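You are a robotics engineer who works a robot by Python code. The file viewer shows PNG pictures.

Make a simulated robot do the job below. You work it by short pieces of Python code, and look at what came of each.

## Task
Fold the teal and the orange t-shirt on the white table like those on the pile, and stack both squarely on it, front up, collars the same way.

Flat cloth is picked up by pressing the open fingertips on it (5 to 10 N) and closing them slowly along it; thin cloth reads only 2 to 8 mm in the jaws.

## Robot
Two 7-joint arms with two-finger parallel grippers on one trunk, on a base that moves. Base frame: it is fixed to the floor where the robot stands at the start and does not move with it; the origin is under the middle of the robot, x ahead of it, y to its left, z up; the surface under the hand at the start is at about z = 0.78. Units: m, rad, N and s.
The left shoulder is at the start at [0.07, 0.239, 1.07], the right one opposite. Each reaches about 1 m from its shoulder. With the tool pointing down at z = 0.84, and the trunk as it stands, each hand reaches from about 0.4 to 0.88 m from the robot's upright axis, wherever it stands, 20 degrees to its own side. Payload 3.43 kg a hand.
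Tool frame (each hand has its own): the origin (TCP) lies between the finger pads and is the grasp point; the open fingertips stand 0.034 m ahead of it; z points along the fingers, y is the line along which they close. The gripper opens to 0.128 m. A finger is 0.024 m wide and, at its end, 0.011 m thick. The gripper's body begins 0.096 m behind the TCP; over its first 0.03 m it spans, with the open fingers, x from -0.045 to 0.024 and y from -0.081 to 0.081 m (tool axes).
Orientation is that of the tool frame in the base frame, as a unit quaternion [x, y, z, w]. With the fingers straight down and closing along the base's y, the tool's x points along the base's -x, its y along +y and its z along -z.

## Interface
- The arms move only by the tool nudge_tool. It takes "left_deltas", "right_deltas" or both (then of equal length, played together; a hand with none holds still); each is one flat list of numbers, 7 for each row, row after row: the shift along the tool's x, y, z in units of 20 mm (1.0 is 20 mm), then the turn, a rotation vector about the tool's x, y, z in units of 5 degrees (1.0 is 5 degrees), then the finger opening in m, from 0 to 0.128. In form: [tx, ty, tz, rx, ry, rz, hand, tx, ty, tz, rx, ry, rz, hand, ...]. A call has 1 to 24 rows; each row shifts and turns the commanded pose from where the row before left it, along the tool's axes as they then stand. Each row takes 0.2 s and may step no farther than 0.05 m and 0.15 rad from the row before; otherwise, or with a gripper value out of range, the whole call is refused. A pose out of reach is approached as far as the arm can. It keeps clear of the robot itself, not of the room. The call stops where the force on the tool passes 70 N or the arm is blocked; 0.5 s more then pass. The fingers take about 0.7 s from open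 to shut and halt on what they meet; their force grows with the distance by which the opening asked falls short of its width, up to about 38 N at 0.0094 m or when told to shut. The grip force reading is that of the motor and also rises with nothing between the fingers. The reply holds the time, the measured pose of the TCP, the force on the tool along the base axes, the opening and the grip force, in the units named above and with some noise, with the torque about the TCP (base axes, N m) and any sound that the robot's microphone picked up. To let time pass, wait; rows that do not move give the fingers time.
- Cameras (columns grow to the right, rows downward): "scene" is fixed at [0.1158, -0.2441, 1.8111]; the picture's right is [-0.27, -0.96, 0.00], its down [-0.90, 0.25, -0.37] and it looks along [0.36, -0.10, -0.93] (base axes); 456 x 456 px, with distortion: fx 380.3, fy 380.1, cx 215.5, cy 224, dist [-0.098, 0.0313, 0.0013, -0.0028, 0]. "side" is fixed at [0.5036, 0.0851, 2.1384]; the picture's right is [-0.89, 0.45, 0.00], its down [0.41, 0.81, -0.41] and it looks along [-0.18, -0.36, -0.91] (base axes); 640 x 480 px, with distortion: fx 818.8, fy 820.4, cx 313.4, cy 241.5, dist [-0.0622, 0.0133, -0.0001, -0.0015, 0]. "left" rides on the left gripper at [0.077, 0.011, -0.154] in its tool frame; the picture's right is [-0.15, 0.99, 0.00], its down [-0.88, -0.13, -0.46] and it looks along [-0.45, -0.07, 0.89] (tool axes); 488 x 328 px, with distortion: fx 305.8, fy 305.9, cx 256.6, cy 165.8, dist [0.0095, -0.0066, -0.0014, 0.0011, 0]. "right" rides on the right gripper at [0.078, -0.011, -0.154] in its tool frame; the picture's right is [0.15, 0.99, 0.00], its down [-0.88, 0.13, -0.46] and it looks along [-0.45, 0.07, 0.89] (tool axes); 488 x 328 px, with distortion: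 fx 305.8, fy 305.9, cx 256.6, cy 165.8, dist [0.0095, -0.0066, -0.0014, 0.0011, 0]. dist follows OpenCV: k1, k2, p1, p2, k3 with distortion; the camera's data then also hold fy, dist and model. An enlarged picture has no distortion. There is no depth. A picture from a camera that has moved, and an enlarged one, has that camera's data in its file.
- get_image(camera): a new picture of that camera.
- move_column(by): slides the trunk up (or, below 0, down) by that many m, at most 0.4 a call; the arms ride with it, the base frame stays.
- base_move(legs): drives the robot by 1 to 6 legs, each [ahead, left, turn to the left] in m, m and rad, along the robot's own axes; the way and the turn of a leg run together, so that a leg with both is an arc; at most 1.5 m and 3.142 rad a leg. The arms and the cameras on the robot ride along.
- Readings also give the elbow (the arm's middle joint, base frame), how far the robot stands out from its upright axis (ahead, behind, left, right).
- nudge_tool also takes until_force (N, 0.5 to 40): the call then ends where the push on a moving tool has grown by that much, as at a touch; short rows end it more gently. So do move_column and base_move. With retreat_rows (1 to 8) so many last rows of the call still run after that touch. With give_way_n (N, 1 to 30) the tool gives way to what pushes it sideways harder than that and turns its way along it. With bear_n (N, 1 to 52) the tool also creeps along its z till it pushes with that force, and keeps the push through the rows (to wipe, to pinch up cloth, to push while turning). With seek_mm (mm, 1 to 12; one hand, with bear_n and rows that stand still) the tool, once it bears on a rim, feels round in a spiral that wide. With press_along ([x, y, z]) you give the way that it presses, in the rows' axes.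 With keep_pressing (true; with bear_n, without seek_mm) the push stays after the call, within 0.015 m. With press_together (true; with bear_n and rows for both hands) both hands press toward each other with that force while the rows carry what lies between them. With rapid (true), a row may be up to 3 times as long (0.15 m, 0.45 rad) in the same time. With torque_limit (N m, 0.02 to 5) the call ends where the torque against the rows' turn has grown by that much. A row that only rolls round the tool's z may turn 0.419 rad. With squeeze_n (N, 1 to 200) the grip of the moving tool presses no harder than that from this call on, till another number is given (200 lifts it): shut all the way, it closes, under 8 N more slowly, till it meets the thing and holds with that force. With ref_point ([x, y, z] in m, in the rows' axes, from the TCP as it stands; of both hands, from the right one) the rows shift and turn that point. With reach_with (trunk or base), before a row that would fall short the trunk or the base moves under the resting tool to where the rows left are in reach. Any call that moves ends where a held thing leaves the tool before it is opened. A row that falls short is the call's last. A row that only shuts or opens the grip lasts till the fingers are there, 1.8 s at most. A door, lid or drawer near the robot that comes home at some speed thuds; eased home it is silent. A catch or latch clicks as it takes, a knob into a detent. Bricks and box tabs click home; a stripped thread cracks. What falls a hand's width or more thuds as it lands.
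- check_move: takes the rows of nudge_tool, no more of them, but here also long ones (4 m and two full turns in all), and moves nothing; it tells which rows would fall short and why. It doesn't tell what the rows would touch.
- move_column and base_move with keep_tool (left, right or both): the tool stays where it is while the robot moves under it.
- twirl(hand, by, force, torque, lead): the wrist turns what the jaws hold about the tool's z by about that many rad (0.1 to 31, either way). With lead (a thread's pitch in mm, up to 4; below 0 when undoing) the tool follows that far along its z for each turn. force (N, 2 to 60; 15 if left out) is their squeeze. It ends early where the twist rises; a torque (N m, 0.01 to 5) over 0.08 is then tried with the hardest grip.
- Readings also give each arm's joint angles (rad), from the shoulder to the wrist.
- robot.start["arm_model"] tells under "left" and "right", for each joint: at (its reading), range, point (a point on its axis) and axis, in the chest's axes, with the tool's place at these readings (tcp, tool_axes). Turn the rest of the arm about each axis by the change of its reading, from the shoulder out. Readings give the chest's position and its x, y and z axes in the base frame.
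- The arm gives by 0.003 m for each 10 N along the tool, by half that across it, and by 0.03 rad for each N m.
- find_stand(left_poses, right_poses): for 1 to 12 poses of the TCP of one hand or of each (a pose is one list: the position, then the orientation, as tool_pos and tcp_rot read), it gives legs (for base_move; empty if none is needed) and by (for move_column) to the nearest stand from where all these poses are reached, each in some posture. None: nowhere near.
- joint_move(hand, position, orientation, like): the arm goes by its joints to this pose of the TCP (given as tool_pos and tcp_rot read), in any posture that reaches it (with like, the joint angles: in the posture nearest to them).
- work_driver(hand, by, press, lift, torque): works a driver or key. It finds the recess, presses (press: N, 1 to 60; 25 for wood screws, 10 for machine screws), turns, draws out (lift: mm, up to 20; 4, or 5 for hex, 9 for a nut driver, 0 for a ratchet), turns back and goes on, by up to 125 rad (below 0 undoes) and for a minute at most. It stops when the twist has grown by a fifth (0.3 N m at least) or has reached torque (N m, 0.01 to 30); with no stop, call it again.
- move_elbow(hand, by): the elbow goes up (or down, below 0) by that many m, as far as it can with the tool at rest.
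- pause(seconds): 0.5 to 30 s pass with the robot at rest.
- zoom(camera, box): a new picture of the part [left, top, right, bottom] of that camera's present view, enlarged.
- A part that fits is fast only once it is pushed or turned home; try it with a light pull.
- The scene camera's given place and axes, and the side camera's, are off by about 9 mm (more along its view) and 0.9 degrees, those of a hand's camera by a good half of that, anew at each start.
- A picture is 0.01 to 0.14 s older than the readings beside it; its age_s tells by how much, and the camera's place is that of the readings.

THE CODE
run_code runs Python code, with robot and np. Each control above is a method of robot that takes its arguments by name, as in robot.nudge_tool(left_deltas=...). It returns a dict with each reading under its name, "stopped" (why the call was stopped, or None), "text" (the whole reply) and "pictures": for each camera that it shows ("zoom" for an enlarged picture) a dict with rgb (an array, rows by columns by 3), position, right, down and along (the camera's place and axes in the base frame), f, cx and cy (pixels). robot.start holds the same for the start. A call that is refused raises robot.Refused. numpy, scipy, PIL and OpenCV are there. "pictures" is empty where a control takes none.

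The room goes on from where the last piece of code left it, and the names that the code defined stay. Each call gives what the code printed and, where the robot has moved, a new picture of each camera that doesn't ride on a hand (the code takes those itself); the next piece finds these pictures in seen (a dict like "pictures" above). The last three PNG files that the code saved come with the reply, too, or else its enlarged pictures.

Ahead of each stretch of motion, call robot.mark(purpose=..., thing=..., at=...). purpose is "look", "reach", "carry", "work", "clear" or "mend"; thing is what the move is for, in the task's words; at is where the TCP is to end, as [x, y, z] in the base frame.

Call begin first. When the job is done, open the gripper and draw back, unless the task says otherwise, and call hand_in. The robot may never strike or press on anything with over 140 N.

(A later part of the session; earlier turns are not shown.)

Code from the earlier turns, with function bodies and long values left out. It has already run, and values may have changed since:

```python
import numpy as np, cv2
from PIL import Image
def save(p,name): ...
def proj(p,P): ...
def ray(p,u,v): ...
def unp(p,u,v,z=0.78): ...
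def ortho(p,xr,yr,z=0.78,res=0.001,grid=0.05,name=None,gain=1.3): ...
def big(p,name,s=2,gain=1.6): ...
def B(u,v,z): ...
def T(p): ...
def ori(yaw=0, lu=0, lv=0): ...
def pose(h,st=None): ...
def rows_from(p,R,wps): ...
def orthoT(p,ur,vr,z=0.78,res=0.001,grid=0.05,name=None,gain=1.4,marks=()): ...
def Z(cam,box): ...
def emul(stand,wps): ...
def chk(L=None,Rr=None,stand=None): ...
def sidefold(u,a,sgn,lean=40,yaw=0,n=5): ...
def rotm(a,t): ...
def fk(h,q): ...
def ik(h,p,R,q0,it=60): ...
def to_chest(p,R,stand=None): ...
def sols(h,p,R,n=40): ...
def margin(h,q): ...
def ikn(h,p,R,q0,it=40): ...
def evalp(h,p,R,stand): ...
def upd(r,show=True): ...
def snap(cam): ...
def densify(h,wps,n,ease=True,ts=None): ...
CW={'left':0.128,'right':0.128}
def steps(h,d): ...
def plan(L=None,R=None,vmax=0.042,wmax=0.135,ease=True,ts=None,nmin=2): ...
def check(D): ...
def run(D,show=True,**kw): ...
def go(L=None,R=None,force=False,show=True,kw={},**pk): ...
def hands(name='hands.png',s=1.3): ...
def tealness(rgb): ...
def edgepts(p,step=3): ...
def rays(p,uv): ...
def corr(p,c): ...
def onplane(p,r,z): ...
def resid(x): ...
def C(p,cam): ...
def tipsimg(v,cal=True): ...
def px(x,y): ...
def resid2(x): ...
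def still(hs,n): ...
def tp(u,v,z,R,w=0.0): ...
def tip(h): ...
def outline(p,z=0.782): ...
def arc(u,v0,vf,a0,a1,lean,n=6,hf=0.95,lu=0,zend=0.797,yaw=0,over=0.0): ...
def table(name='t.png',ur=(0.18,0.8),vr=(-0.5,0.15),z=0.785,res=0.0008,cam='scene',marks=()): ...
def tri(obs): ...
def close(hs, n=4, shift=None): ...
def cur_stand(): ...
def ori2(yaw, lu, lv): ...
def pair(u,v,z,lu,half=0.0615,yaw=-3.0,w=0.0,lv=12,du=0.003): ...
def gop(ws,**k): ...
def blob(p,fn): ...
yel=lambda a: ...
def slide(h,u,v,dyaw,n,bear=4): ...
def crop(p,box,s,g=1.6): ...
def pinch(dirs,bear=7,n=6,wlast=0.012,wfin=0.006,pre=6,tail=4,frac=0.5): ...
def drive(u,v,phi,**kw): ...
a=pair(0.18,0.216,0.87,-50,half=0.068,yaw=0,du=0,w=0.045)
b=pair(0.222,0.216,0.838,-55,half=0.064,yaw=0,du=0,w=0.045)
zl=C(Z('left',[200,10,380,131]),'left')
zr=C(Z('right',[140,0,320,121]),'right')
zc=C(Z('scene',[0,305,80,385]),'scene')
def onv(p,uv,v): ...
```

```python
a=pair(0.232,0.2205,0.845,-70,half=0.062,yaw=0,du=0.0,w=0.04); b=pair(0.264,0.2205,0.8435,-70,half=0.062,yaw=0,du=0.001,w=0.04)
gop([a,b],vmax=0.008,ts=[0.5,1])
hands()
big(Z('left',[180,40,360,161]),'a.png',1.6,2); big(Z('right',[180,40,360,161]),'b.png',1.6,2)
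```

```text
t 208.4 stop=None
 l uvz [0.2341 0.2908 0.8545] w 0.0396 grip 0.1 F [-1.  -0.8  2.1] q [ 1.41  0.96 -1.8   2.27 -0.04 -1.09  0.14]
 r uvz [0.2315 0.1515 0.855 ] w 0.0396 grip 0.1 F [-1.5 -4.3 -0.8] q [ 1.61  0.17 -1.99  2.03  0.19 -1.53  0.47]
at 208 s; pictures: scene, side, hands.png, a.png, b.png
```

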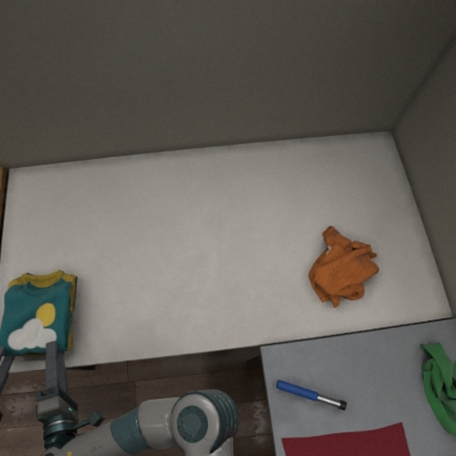

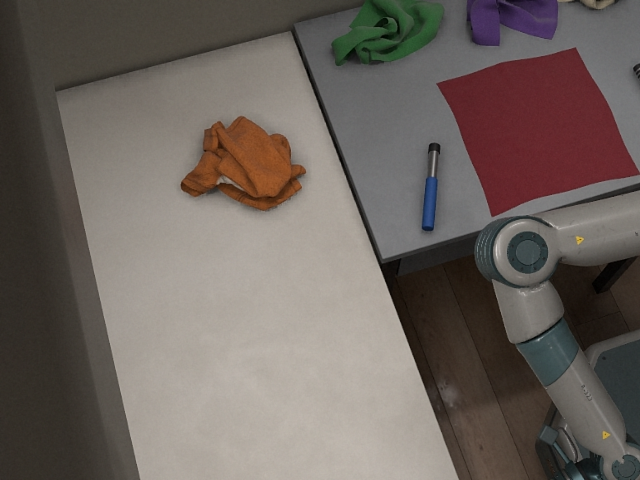

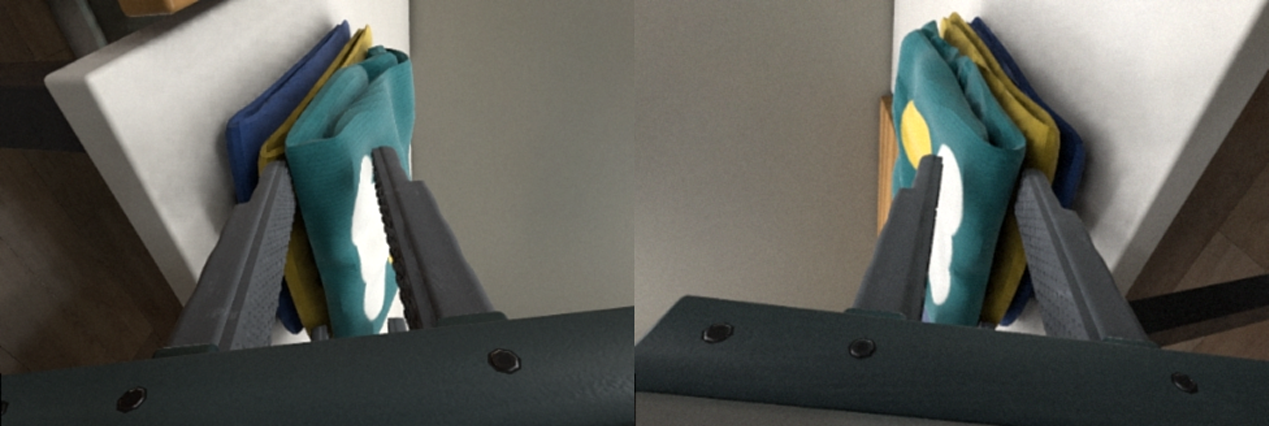

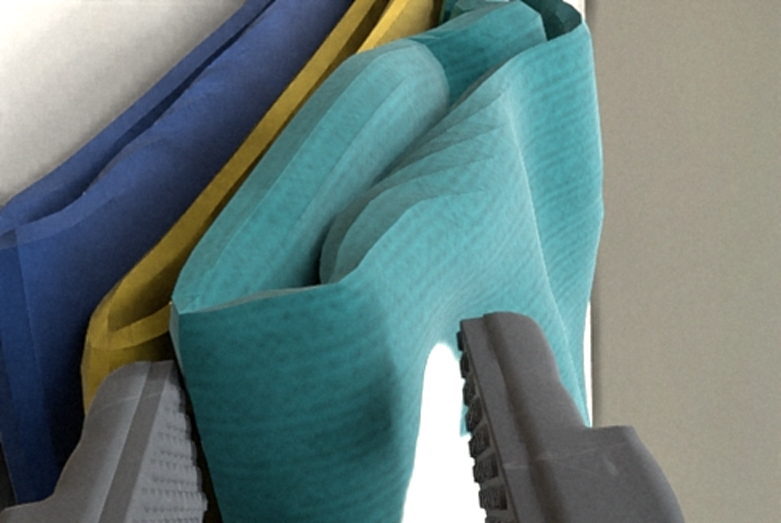

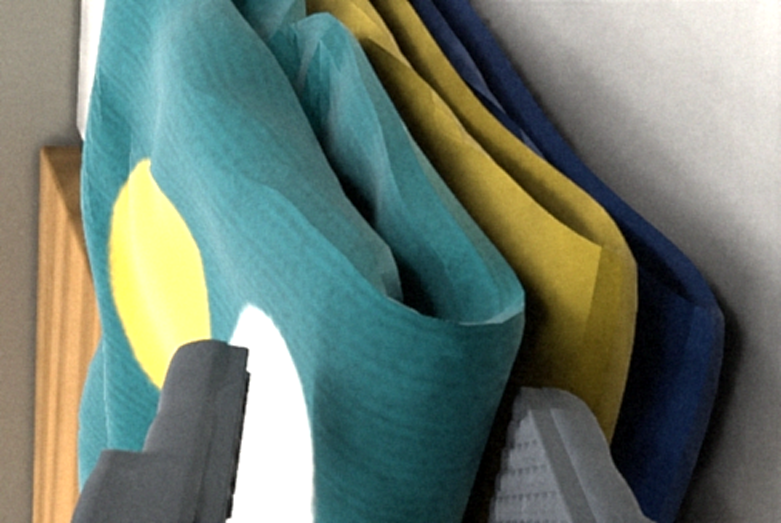

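```python
def clamp_pose(low,lean,w,cmd,half=0.062,v=0.2205,du=0.001):
    y=np.array([np.cos(np.radians(lean)),np.sin(np.radians(-lean))]); c=np.array(low)+y*w/2
    return pair(c[0],v,c[1],lean,half=half,yaw=0,du=du,w=cmd)
ws=[clamp_pose((0.257,0.825),-54,0.04,0.04),clamp_pose((0.258,0.826),-54,0.024,0.02),clamp_pose((0.2595,0.828),-54,0.008,0.0),clamp_pose((0.2595,0.8285),-54,0.008,0.0)]
gop(ws,ts=[0.33,0.6,0.8,1],nmin=12,ease=False)
hands()
big(Z('left',[180,40,360,161]),'a.png',1.6,2); big(Z('right',[180,40,360,161]),'b.png',1.6,2)
```

```text
t 216.1 stop=None
 l uvz [0.2363 0.2897 0.8513] w 0.0083 grip 13.7 F [ 0.9 -1.8  4.3] q [ 1.59  0.94 -1.84  2.22  0.44 -1.02  0.01]
 r uvz [0.2339 0.1516 0.8512] w 0.0079 grip 19.1 F [ 0.4 -3.7  2.9] q [ 1.66  0.21 -1.89  1.98  0.53 -1.35  0.38]
at 217 s; pictures: scene, side, hands.png, a.png, b.png
```

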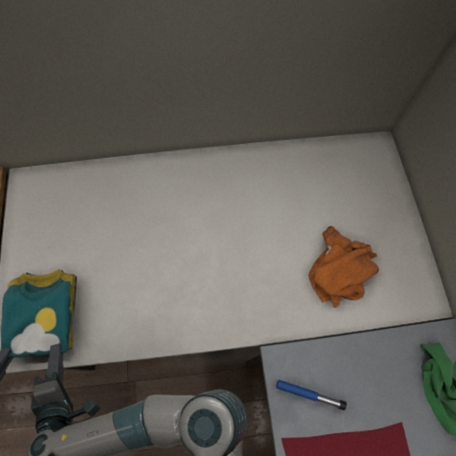

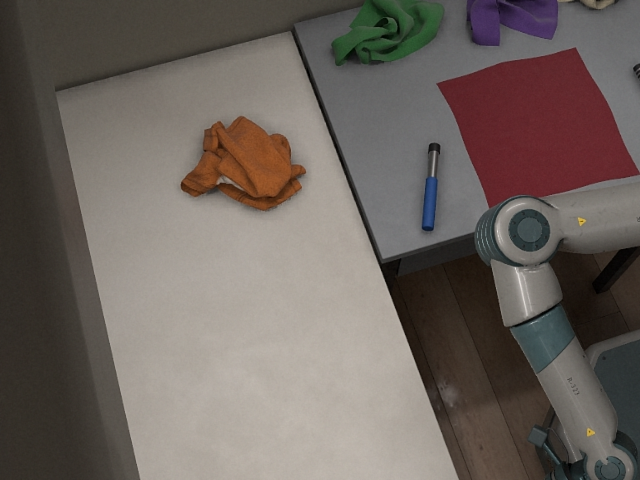

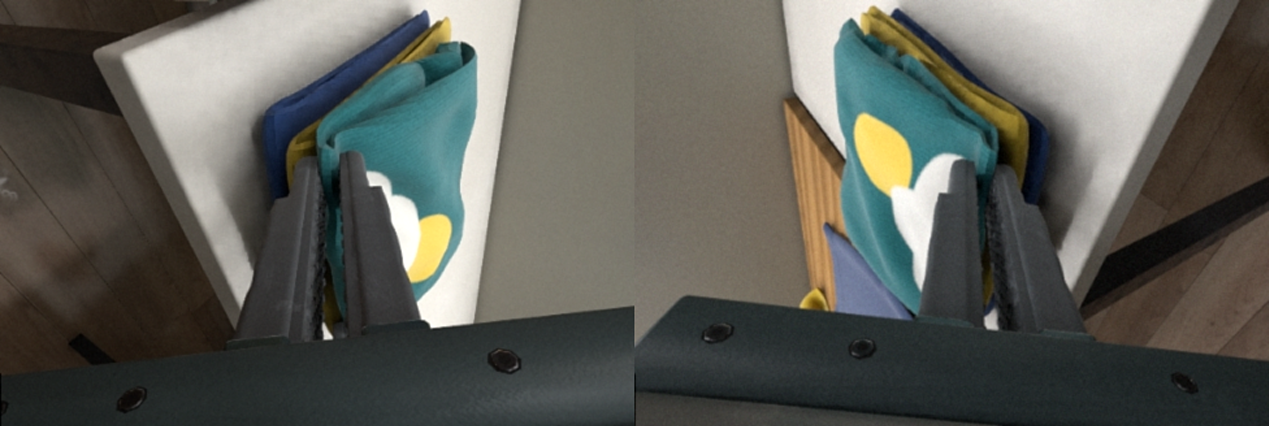

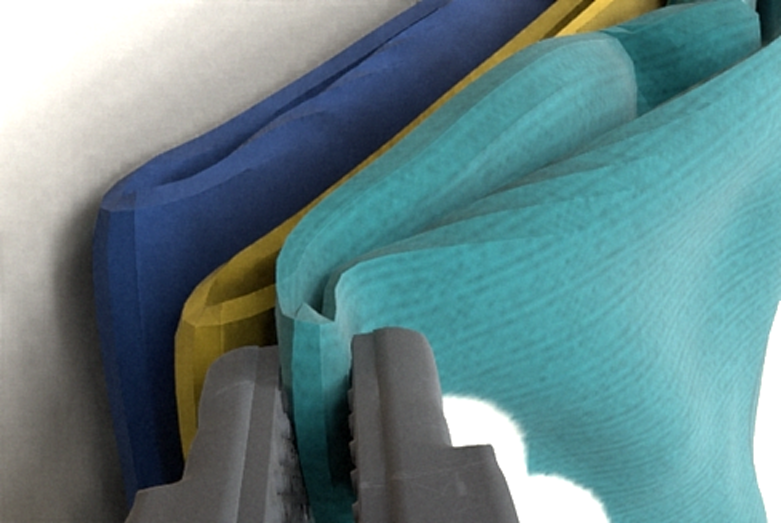

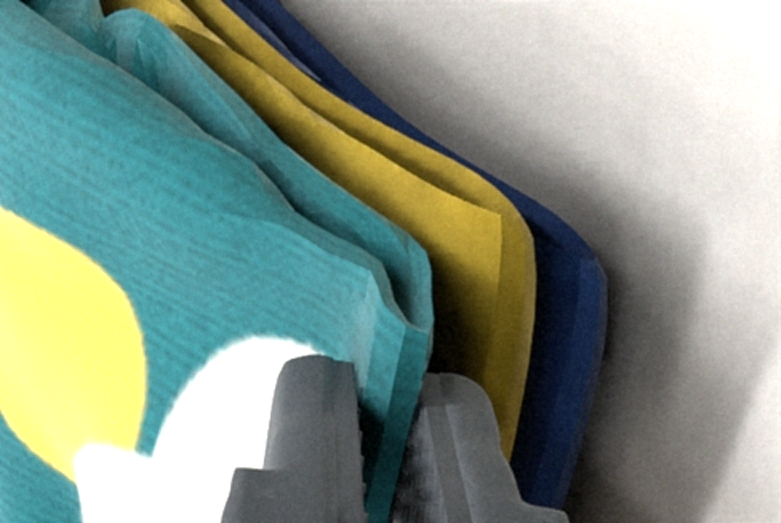

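```python
P2=lambda u,z,lean,w=0.0,v=0.2205:pair(u,v,z,lean,half=0.062,yaw=0,du=0.001,w=w)
gop([P2(0.268,0.87,-54),P2(0.292,0.94,-50),P2(0.33,1.0,-44),P2(0.365,1.05,-38)],vmax=0.022)
pl,pr=hands(); big(Z('scene',[0,215,150,375]),'b.png',1.6,1.7)
```

```text
t 224.7 stop=None
 l uvz [0.3454 0.2893 1.0764] w 0.0079 grip 12.4 F [-1.  -0.9  0.7] q [ 2.02  0.71 -1.74  1.59  1.54 -1.1  -0.7 ]
 r uvz [0.3433 0.1509 1.0756] w 0.0076 grip 17.6 F [-1.2 -3.2 -0.1] q [ 1.94  0.18 -1.62  1.38  1.37 -1.21 -0.36]
at 225 s; pictures: scene, side, hands.png, b.png
```

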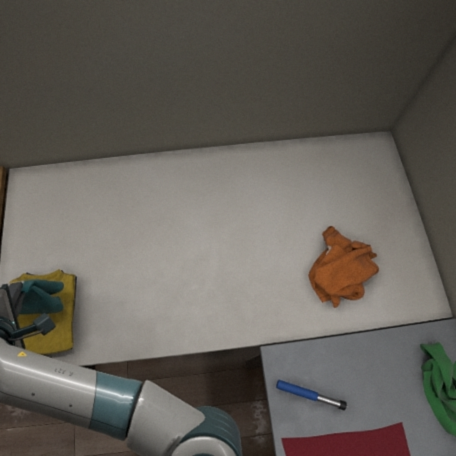

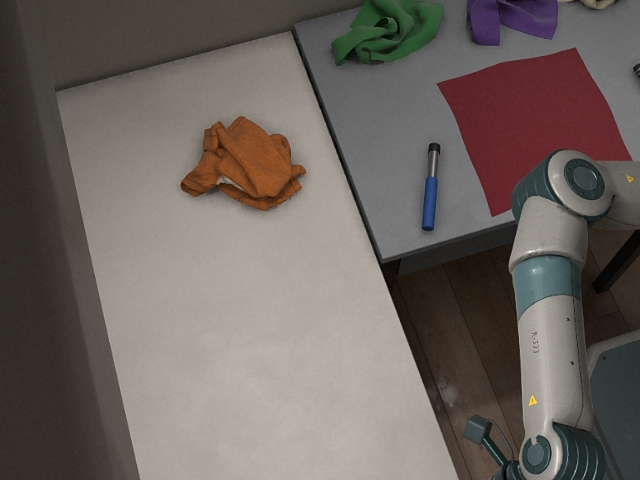

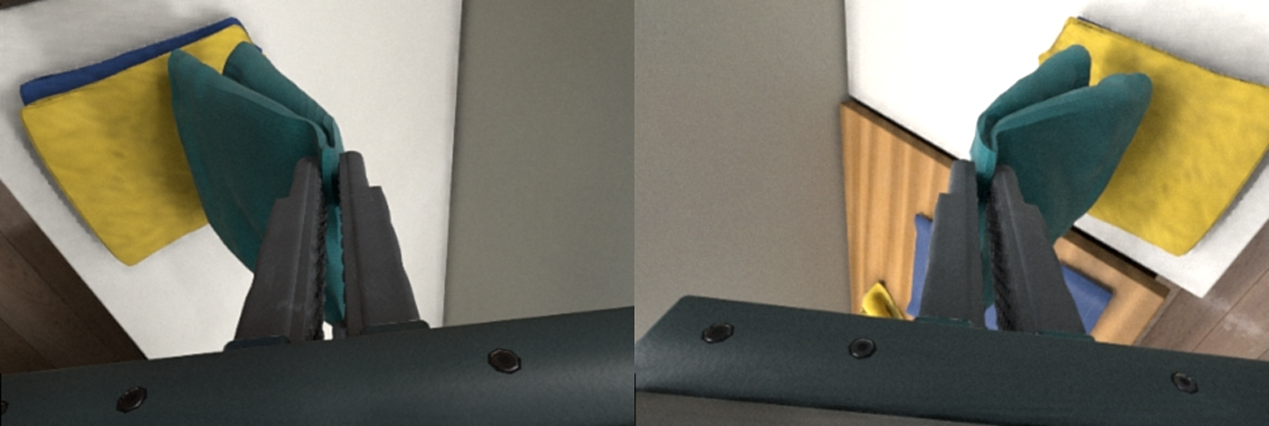

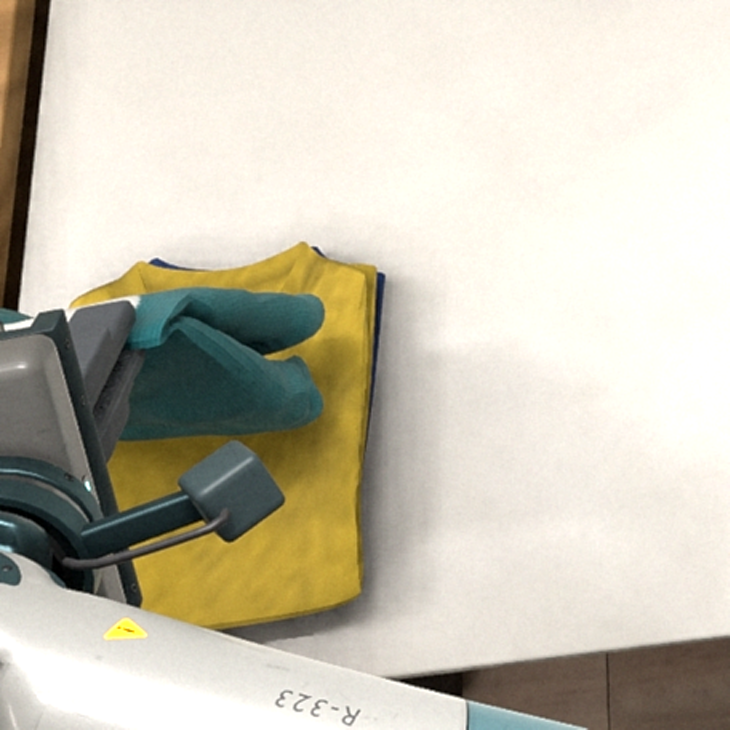

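```python
zl=C(Z('left',[90,0,290,134]),'left'); zr=C(Z('right',[240,0,440,134]),'right'); zc=C(Z('scene',[0,255,100,355]),'scene')
big(zl,'a.png',2,2); big(zr,'b.png',2,2); big(zc,'c.png',1.8,1.9)
```

```text
at 229 s; pictures: a.png, b.png, c.png
```

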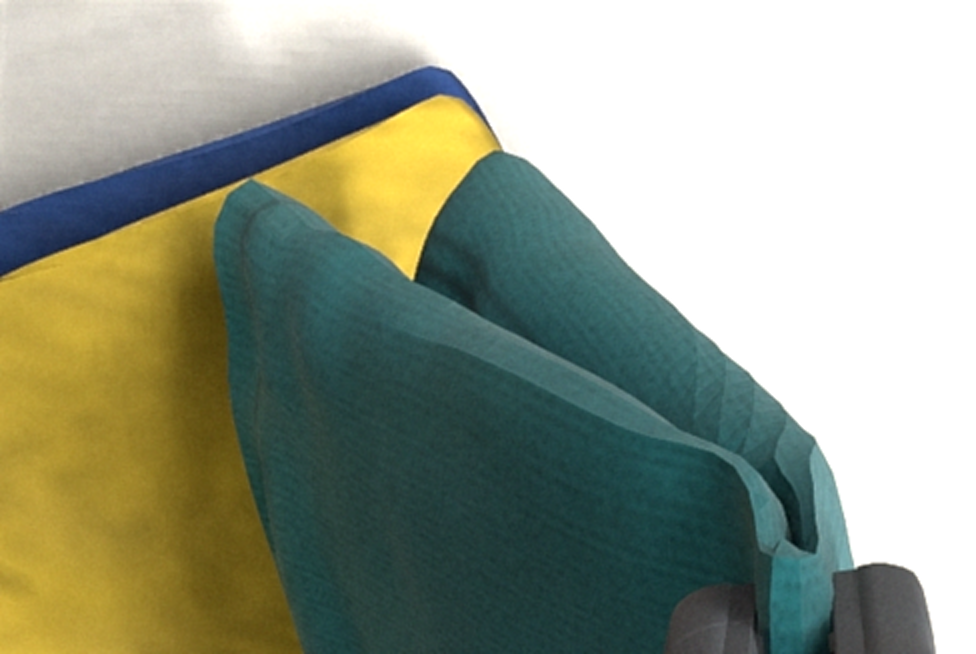

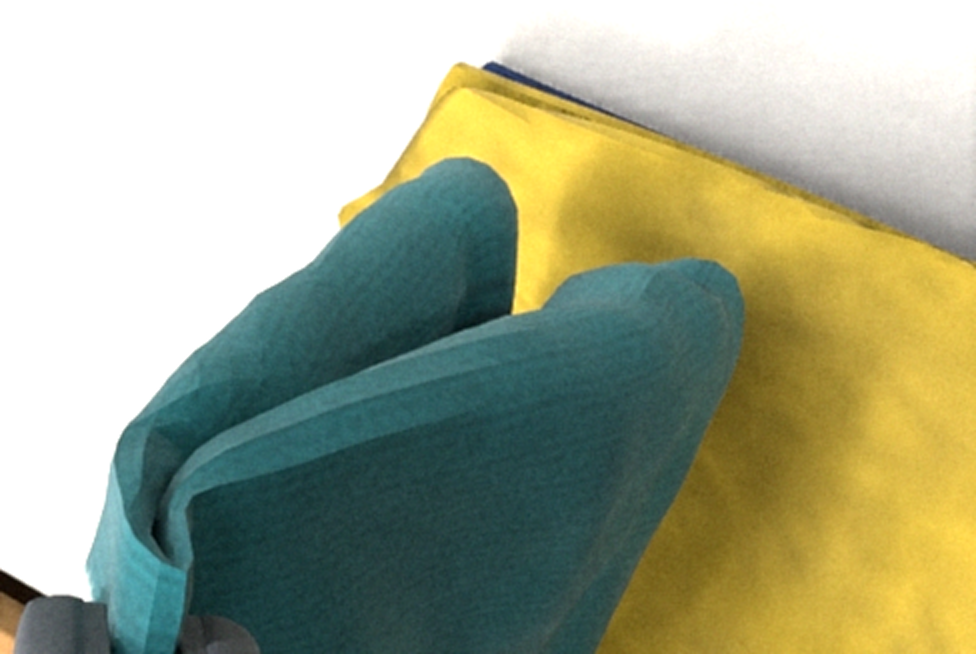

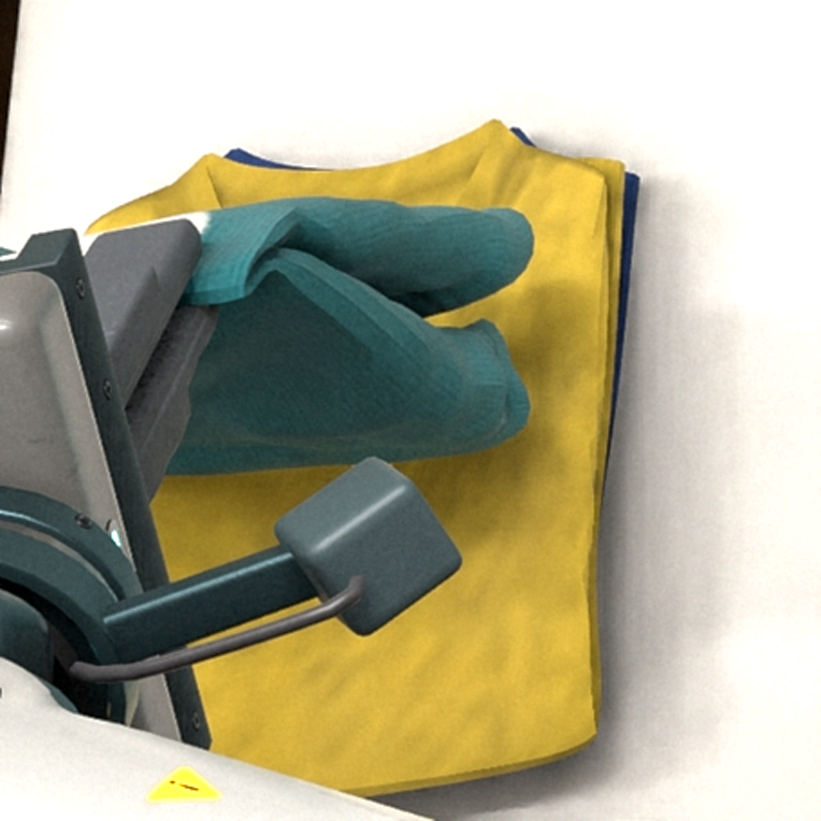

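```python
print('hem R',tri([(zr,(738/2,285/2)),(zc,(526/1.8,420/1.8))]))
print('top R',tri([(zr,(485/2,165/2)),(zc,(533/1.8,245/1.8))]))
for uv in [(250,180),(500,153)]:
    for z in (0.85,0.86,0.87): print(uv,np.round(T(unp(zl,uv[0]/2,uv[1]/2,z)),3))
orthoT(zc,(0.2,0.5),(0.08,0.34),z=0.813,res=0.0005,name='a.png')
```

```text
hem R (array([0.3659, 0.1519, 0.8055]), [0.001, 0.001])
top R (array([0.4112, 0.1294, 0.8654]), [0.0002, 0.0002])
(250, 180) [0.383 0.309 0.85 ]
(250, 180) [0.38  0.311 0.86 ]
(250, 180) [0.377 0.314 0.87 ]
(500, 153) [0.441 0.297 0.85 ]
(500, 153) [0.436 0.3   0.86 ]
(500, 153) [0.431 0.303 0.87 ]
at 229 s; pictures: a.png
```

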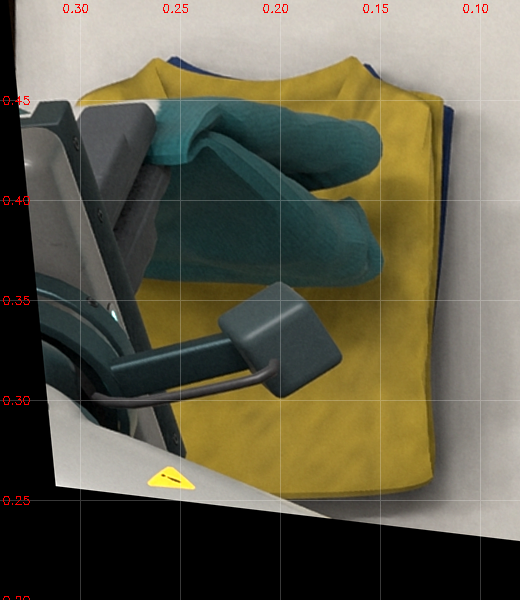

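```python
V=0.2135
gop([P2(0.41,1.045,-42,v=V),P2(0.432,1.02,-45,v=V),P2(0.418,0.998,-48,v=V),P2(0.385,0.972,-52,v=V),P2(0.342,0.935,-56,v=V),P2(0.30,0.888,-60,v=V),P2(0.276,0.856,-62,v=V)],vmax=0.016)
pl,pr=hands(); zc=C(Z('scene',[0,255,115,370]),'scene'); big(zc,'b.png',1.7,1.7)
orthoT(zc,(0.2,0.5),(0.08,0.34),z=0.83,res=0.0005,name='a.png')
```

```text
t 238.4 stop=None
 l uvz [0.2478 0.2818 0.872 ] w 0.0079 grip 12.1 F [-0.1 -0.6  2. ] q [ 1.56  0.93 -1.8   2.24  0.29 -1.06  0.05]
 r uvz [0.2454 0.1439 0.872 ] w 0.0076 grip 17.0 F [-0.8 -4.1 -0.4] q [ 1.66  0.23 -1.9   2.01  0.39 -1.41  0.38]
at 239 s; pictures: scene, side, hands.png, b.png, a.png
```

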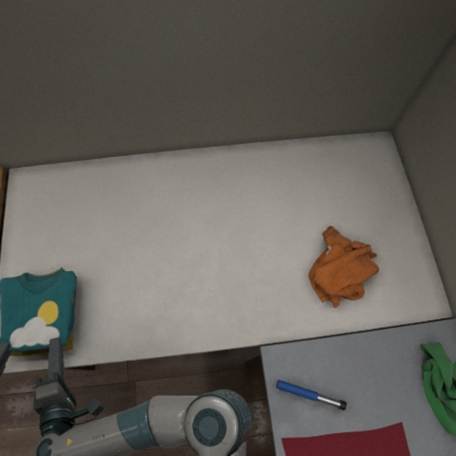

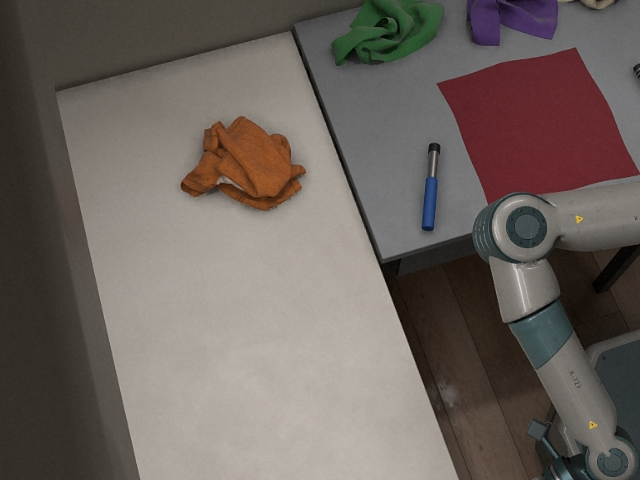

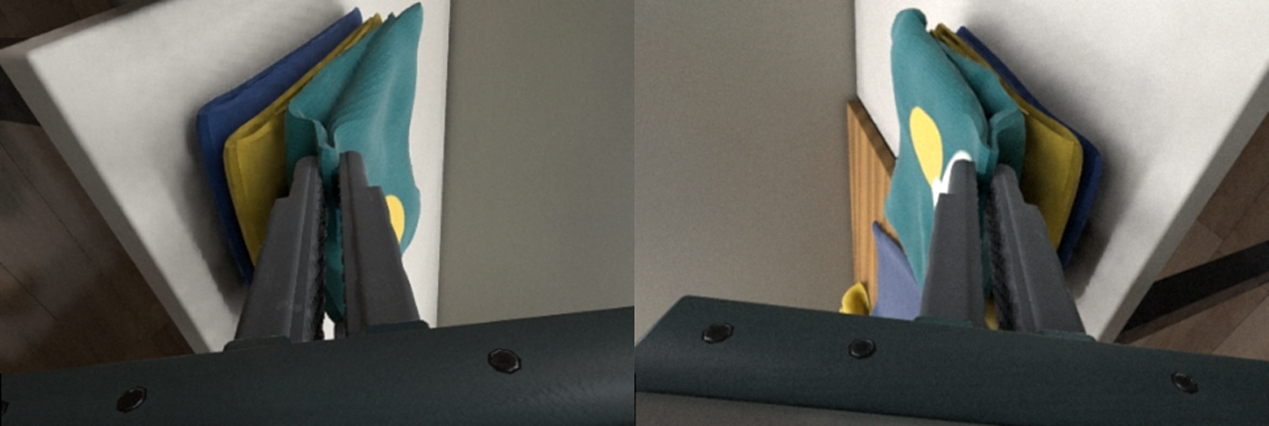

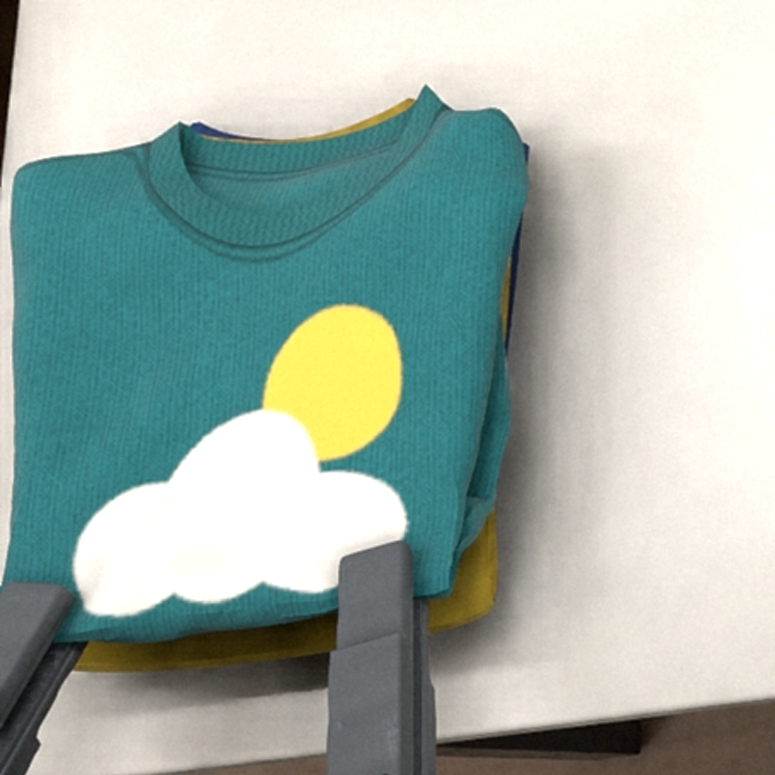

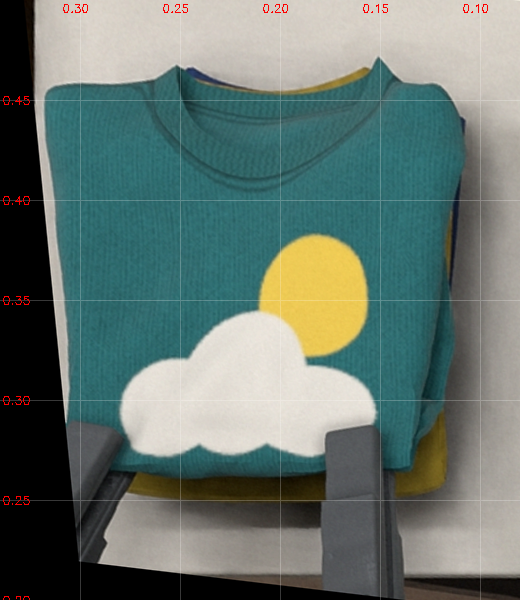

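```python
gop([P2(0.259,0.838,-64,v=V)],vmax=0.008,show=False)
robot.mark(purpose='clear',thing='folded teal t-shirt',at=list(B(0.17,0.214,0.9)))
CW['left']=CW['right']=0.008
gop([P2(0.262,0.847,-64,0.036,v=V),P2(0.228,0.853,-64,0.04,v=V),pair(0.19,0.2135,0.90,-55,half=0.075,yaw=0,du=0,w=0.04)],ts=[0.35,0.7,1],nmin=10)
pl,pr=hands(); zc=C(Z('scene',[0,255,115,370]),'scene'); big(zc,'b.png',1.7,1.7)
orthoT(zc,(0.2,0.5),(0.08,0.34),z=0.835,res=0.0005,name='a.png')
```

```text
t 244.3 stop=None
 l uvz [0.1634 0.295  0.9192] w 0.0389 grip 0.1 F [-0.6 -0.6  1.8] q [ 1.68  1.03 -1.76  2.47  0.56 -1.19  0.  ]
 r uvz [0.1634 0.1318 0.9188] w 0.0396 grip 0.1 F [-0.5 -4.2 -0.6] q [ 1.73  0.25 -1.78  2.23  0.63 -1.56  0.41]
at 244 s; pictures: scene, side, hands.png, b.png, a.png
```

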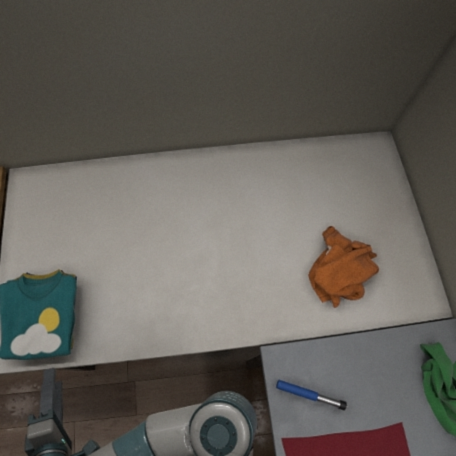

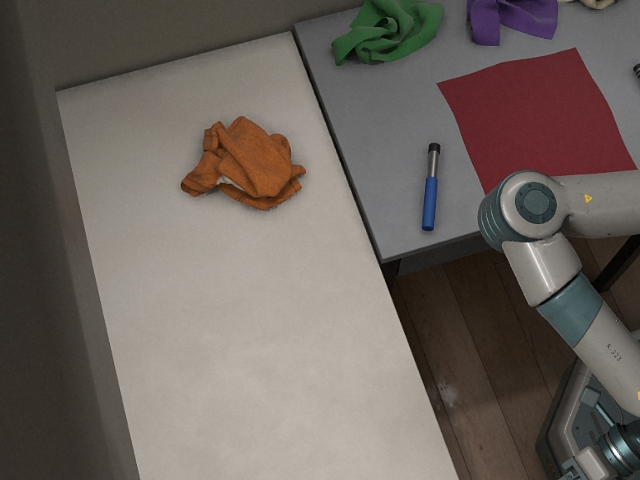

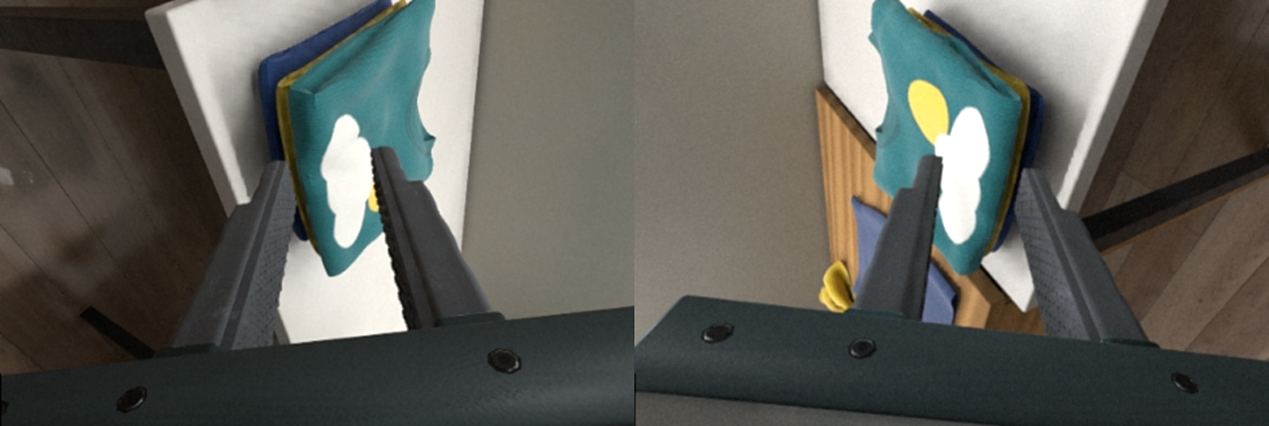

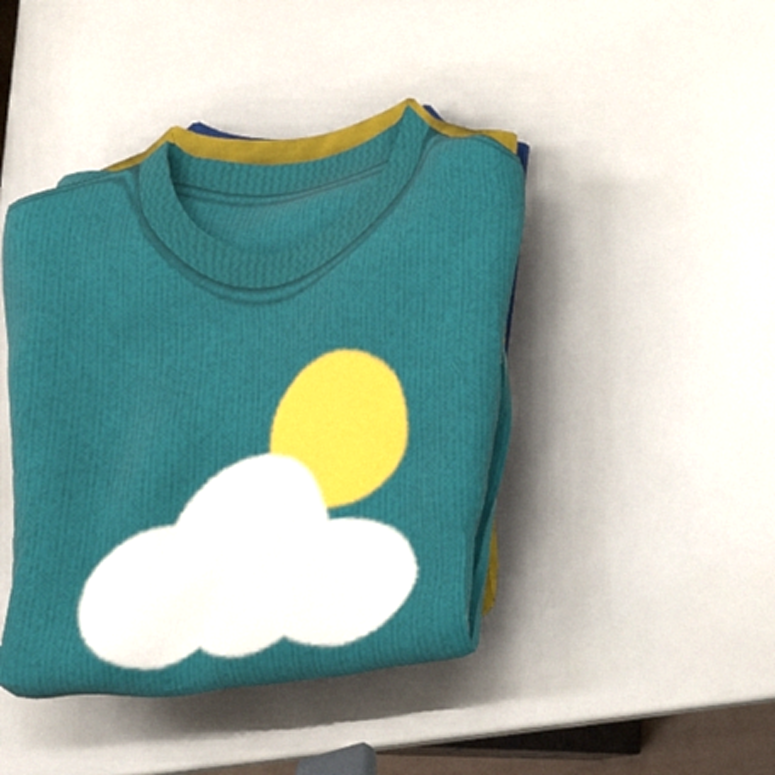

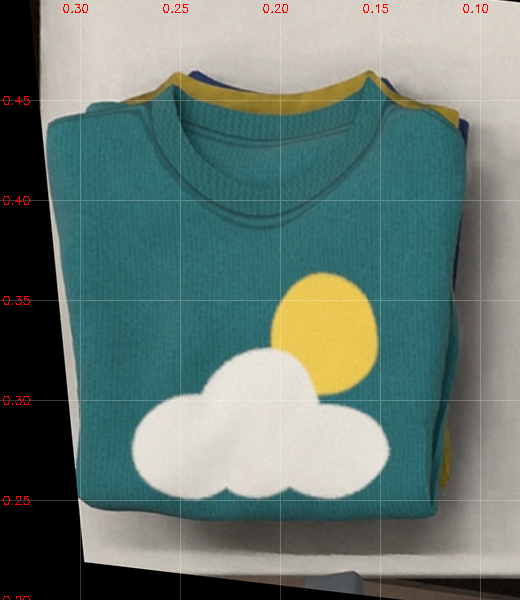

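```python
zl=C(Z('left',[190,0,350,215]),'left'); zr=C(Z('right',[170,0,330,215]),'right')
print('sun',tri([(zc,blob(zc,lambda a:(a[...,0]>115)&(a[...,2]<0.5*a[...,0])&(np.arange(a.shape[0])[:,None]>185)&(np.arange(a.shape[0])[:,None]<300)&(np.arange(a.shape[1])[None,:]<250))),(C(pr,'right'),((928-634)/1.3,112/1.3))]))
big(zl,'a.png',2.2,2); big(zr,'b.png',2.2,2)
```

```text
sun (array([0.3323, 0.1738, 0.8442]), [0.0011, 0.0011])
at 244 s; pictures: a.png, b.png
```

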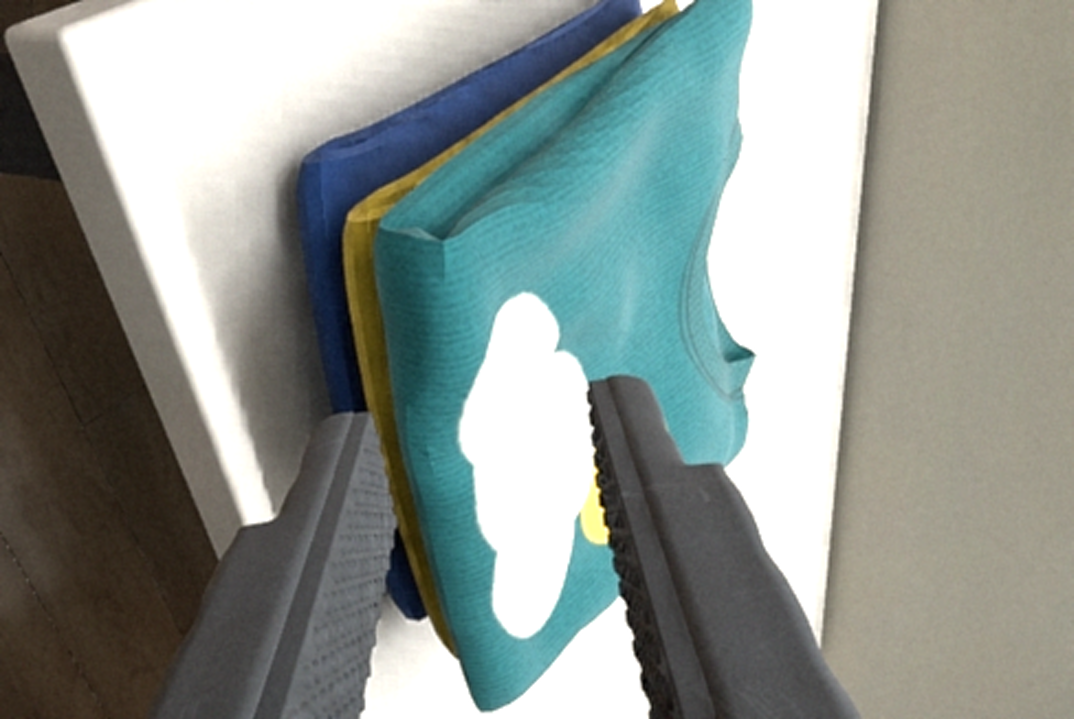

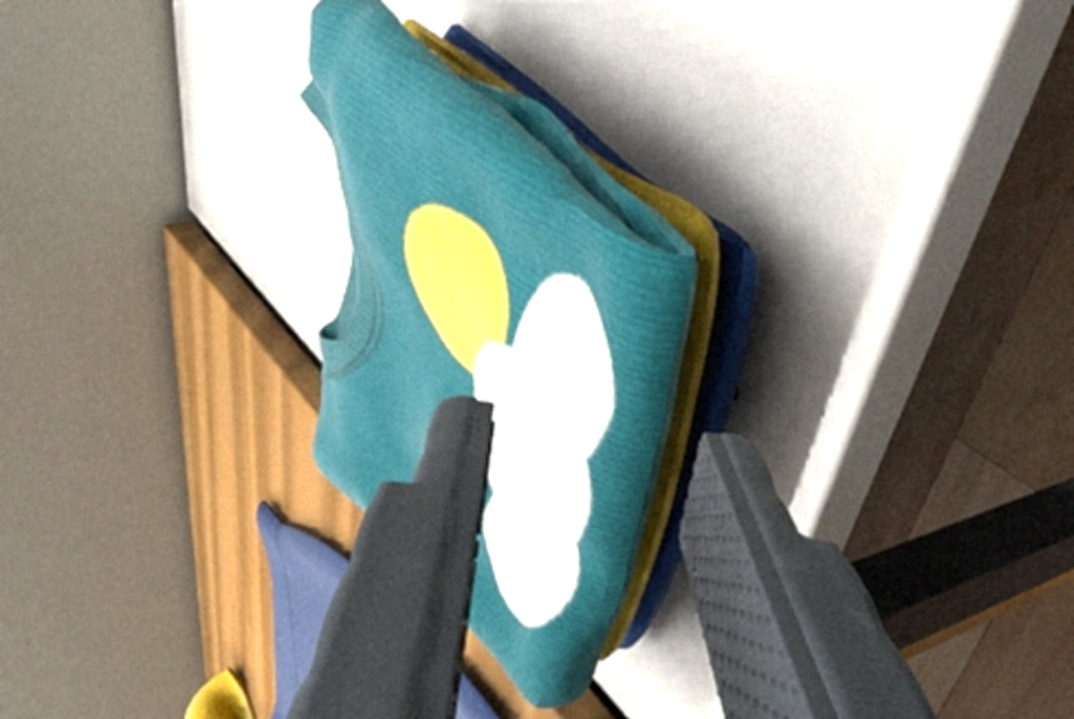

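```python
print('far left',tri([(zc,(9/1.7,205/1.7)),(zr,(318/2.2,464/2.2))]))
print('far right',tri([(zc,(512/1.7,150/1.7)),(zl,(738/2.2,452/2.2))]))
print('tips',tri([(zc,(168/1.7,141/1.7)),(zr,(321/2.2,330/2.2))]),tri([(zc,(410/1.7,107/1.7)),(zl,(755/2.2,353/2.2)),(zr,(303/2.2,95/2.2))]))
print('near',tri([(zc,(474/1.7,652/1.7)),(zr,(692/2.2,255/2.2))]),tri([(zc,(3/1.7,682/1.7)),(zl,(383/2.2,228/2.2))]))
```

```text
far left (array([0.4342, 0.3101, 0.8476]), [0.0015, 0.0015])
far right (array([0.437 , 0.1113, 0.8462]), [0.0034, 0.0034])
tips (array([0.4572, 0.2543, 0.8361]), [0.0015, 0.0015]) (array([0.4587, 0.1532, 0.8447]), [0.0021, 0.0024, 0.0015])
near (array([0.2423, 0.1247, 0.8318]), [0.0007, 0.0007]) (array([0.2517, 0.3007, 0.8318]), [0.0012, 0.0012])
at 244 s; pictures: none, as the robot has not moved
```

```python
zs=C(Z('side',[172,106,312,218]),'side'); zc=C(Z('scene',[298,218,388,312]),'scene')
big(zs,'a.png',1.8,1.9); big(zc,'b.png',2.2,1.9)
a=orthoT(zs,(0.25,0.53),(-0.74,-0.48),z=0.795,res=0.00045,grid=0.02,gain=1.9); b=orthoT(zc,(0.25,0.53),(-0.74,-0.48),z=0.795,res=0.00045,grid=0.02,gain=1.9)
Image.fromarray(np.hstack([a,b])).save('c.png')
```

```text
at 244 s; pictures: a.png, b.png, c.png
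```

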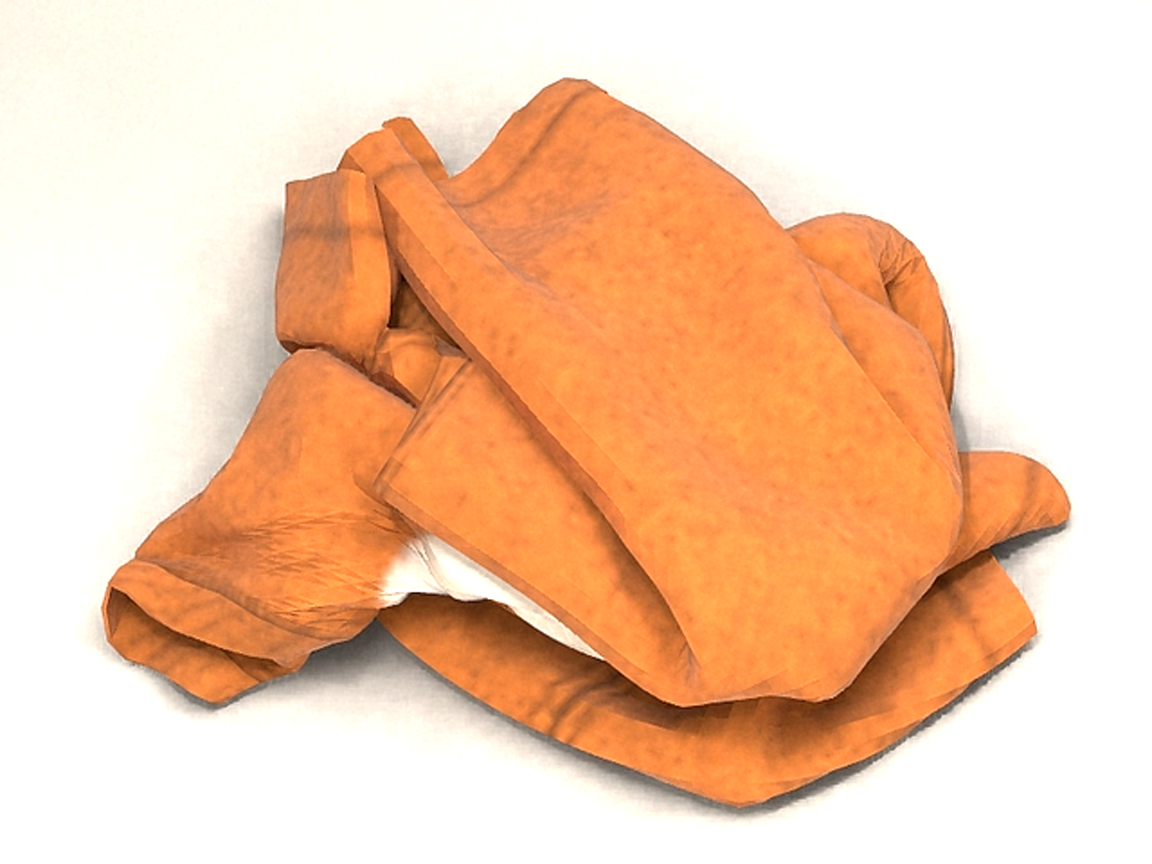

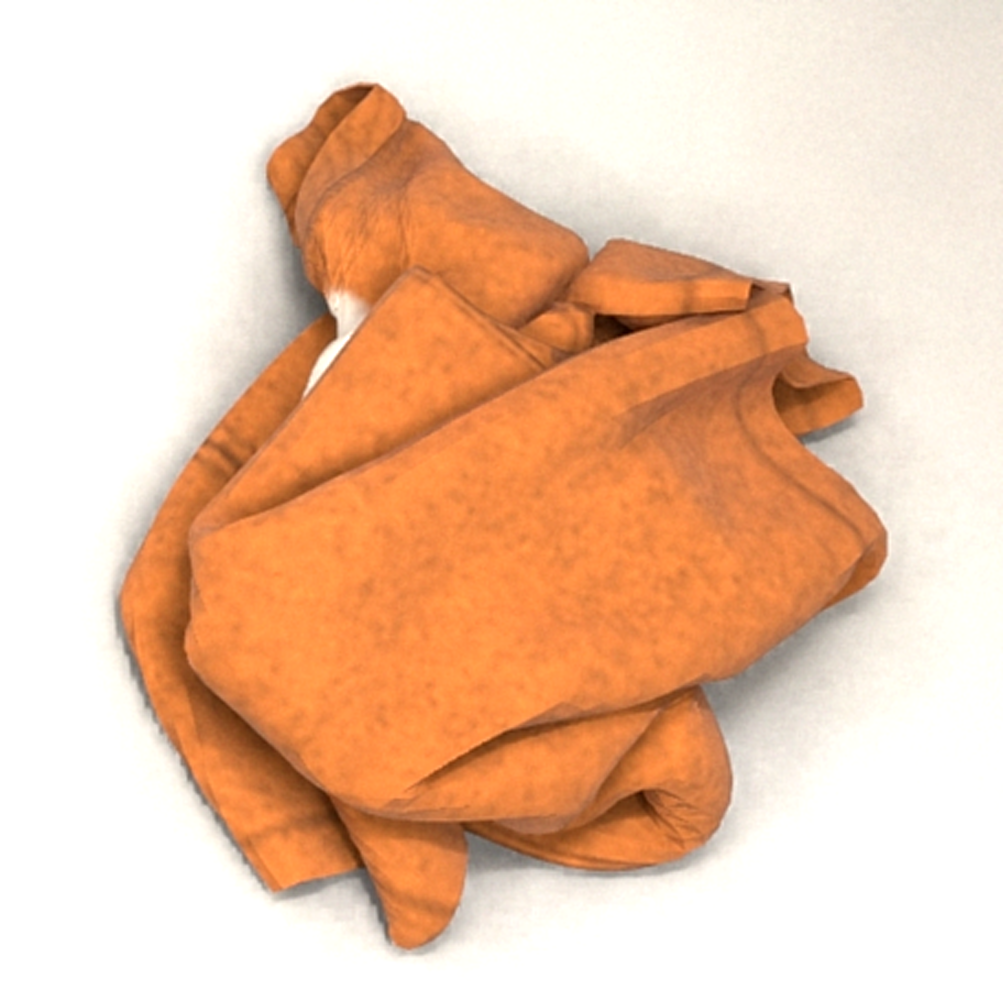

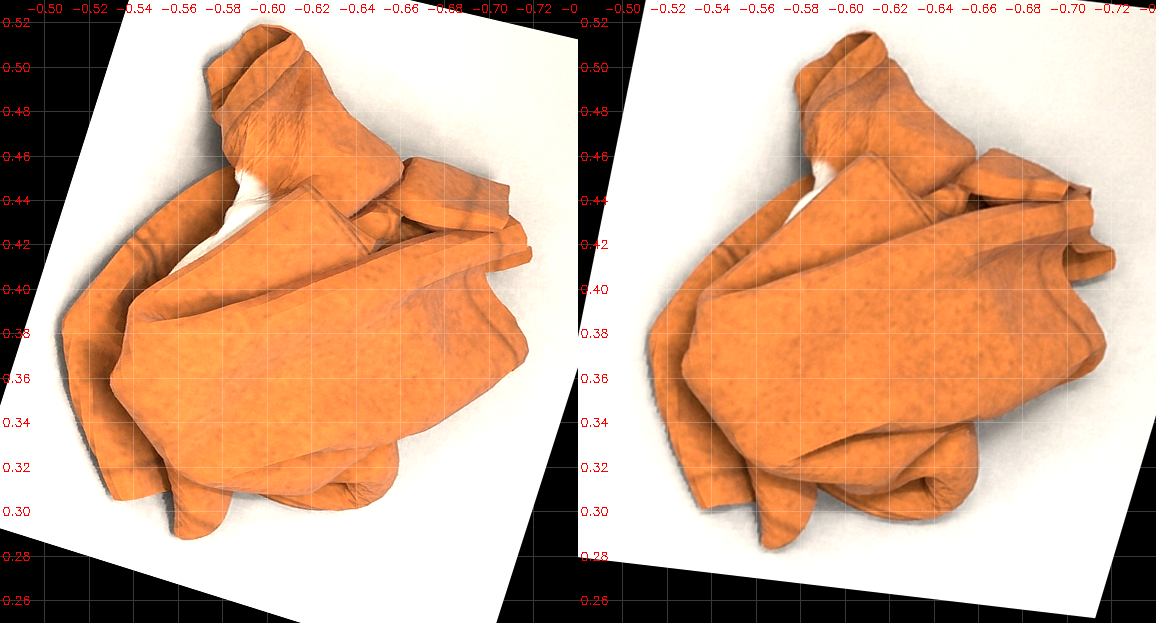

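```python
print('cuff',tri([(zs,(1035/1.8,632/1.8)),(zc,(276/2.2,889/2.2))]),'overhang',tri([(zs,(825/1.8,700/1.8)),(zc,(188/2.2,655/2.2))]),'lump',tri([(zs,(1068/1.8,510/1.8)),(zc,(410/2.2,945/2.2))]))
ST1=(-0.13,-0.01,-14,0)
Lt=emul(ST1,[tp(0.45,0.14,1.0,ori2(-60,-15,15),0.04)]); Rt=emul(ST1,[tp(0.29,-0.45,0.93,ori2(15,0,0),0.04)])
print(T(Lt[0][0]),T(Rt[0][0]))
robot.mark(purpose='reach',thing='orange t-shirt, sleeve',at=list(B(0.31,-0.5,0.87)))
go(Lt,[tp(0.13,-0.03,0.95,ori2(60,-25,-10),0.04)]+Rt)
drive(*ST1[:3])
```

```text
cuff (array([ 0.3036, -0.5412,  0.777 ]), [0.0007, 0.0007]) overhang (array([ 0.3606, -0.5225,  0.8086]), [0.0006, 0.0006]) lump (array([ 0.2856, -0.5732,  0.7739]), [0.0011, 0.0011])
[0.09463397 0.36828439 1.03172243] [ 0.09177118 -0.24937677  0.964     ]
t 247.9 stop=None
 l uvz [0.0941 0.3671 1.0321] w 0.0389 grip 0.1 F [-0.1 -0.8  0.7] q [ 2.02  1.11 -1.56  2.16  1.79 -1.48  0.24]
 r uvz [ 0.09   -0.2508  0.9625] w 0.0396 grip 0.1 F [-0.1 -0.6  0.1] q [ 1.8   1.04 -1.49  2.03  1.8  -1.76  0.52]
t 250.5 stop=None
 l uvz [0.4367 0.1493 1.0317] w 0.0389 grip 0.1 F [-0.5 -1.   0.4] q [ 2.02  1.11 -1.56  2.16  1.79 -1.48  0.24]
 r uvz [ 0.2849 -0.4492  0.9622] w 0.0396 grip 0.0 F [-0.5 -0.3  0.9] q [ 1.8   1.04 -1.49  2.03  1.8  -1.76  0.52]
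[-1.3100e-01 -9.0000e-03 -1.3532e+01 -1.0000e-03]
at 251 s; pictures: scene, side
```

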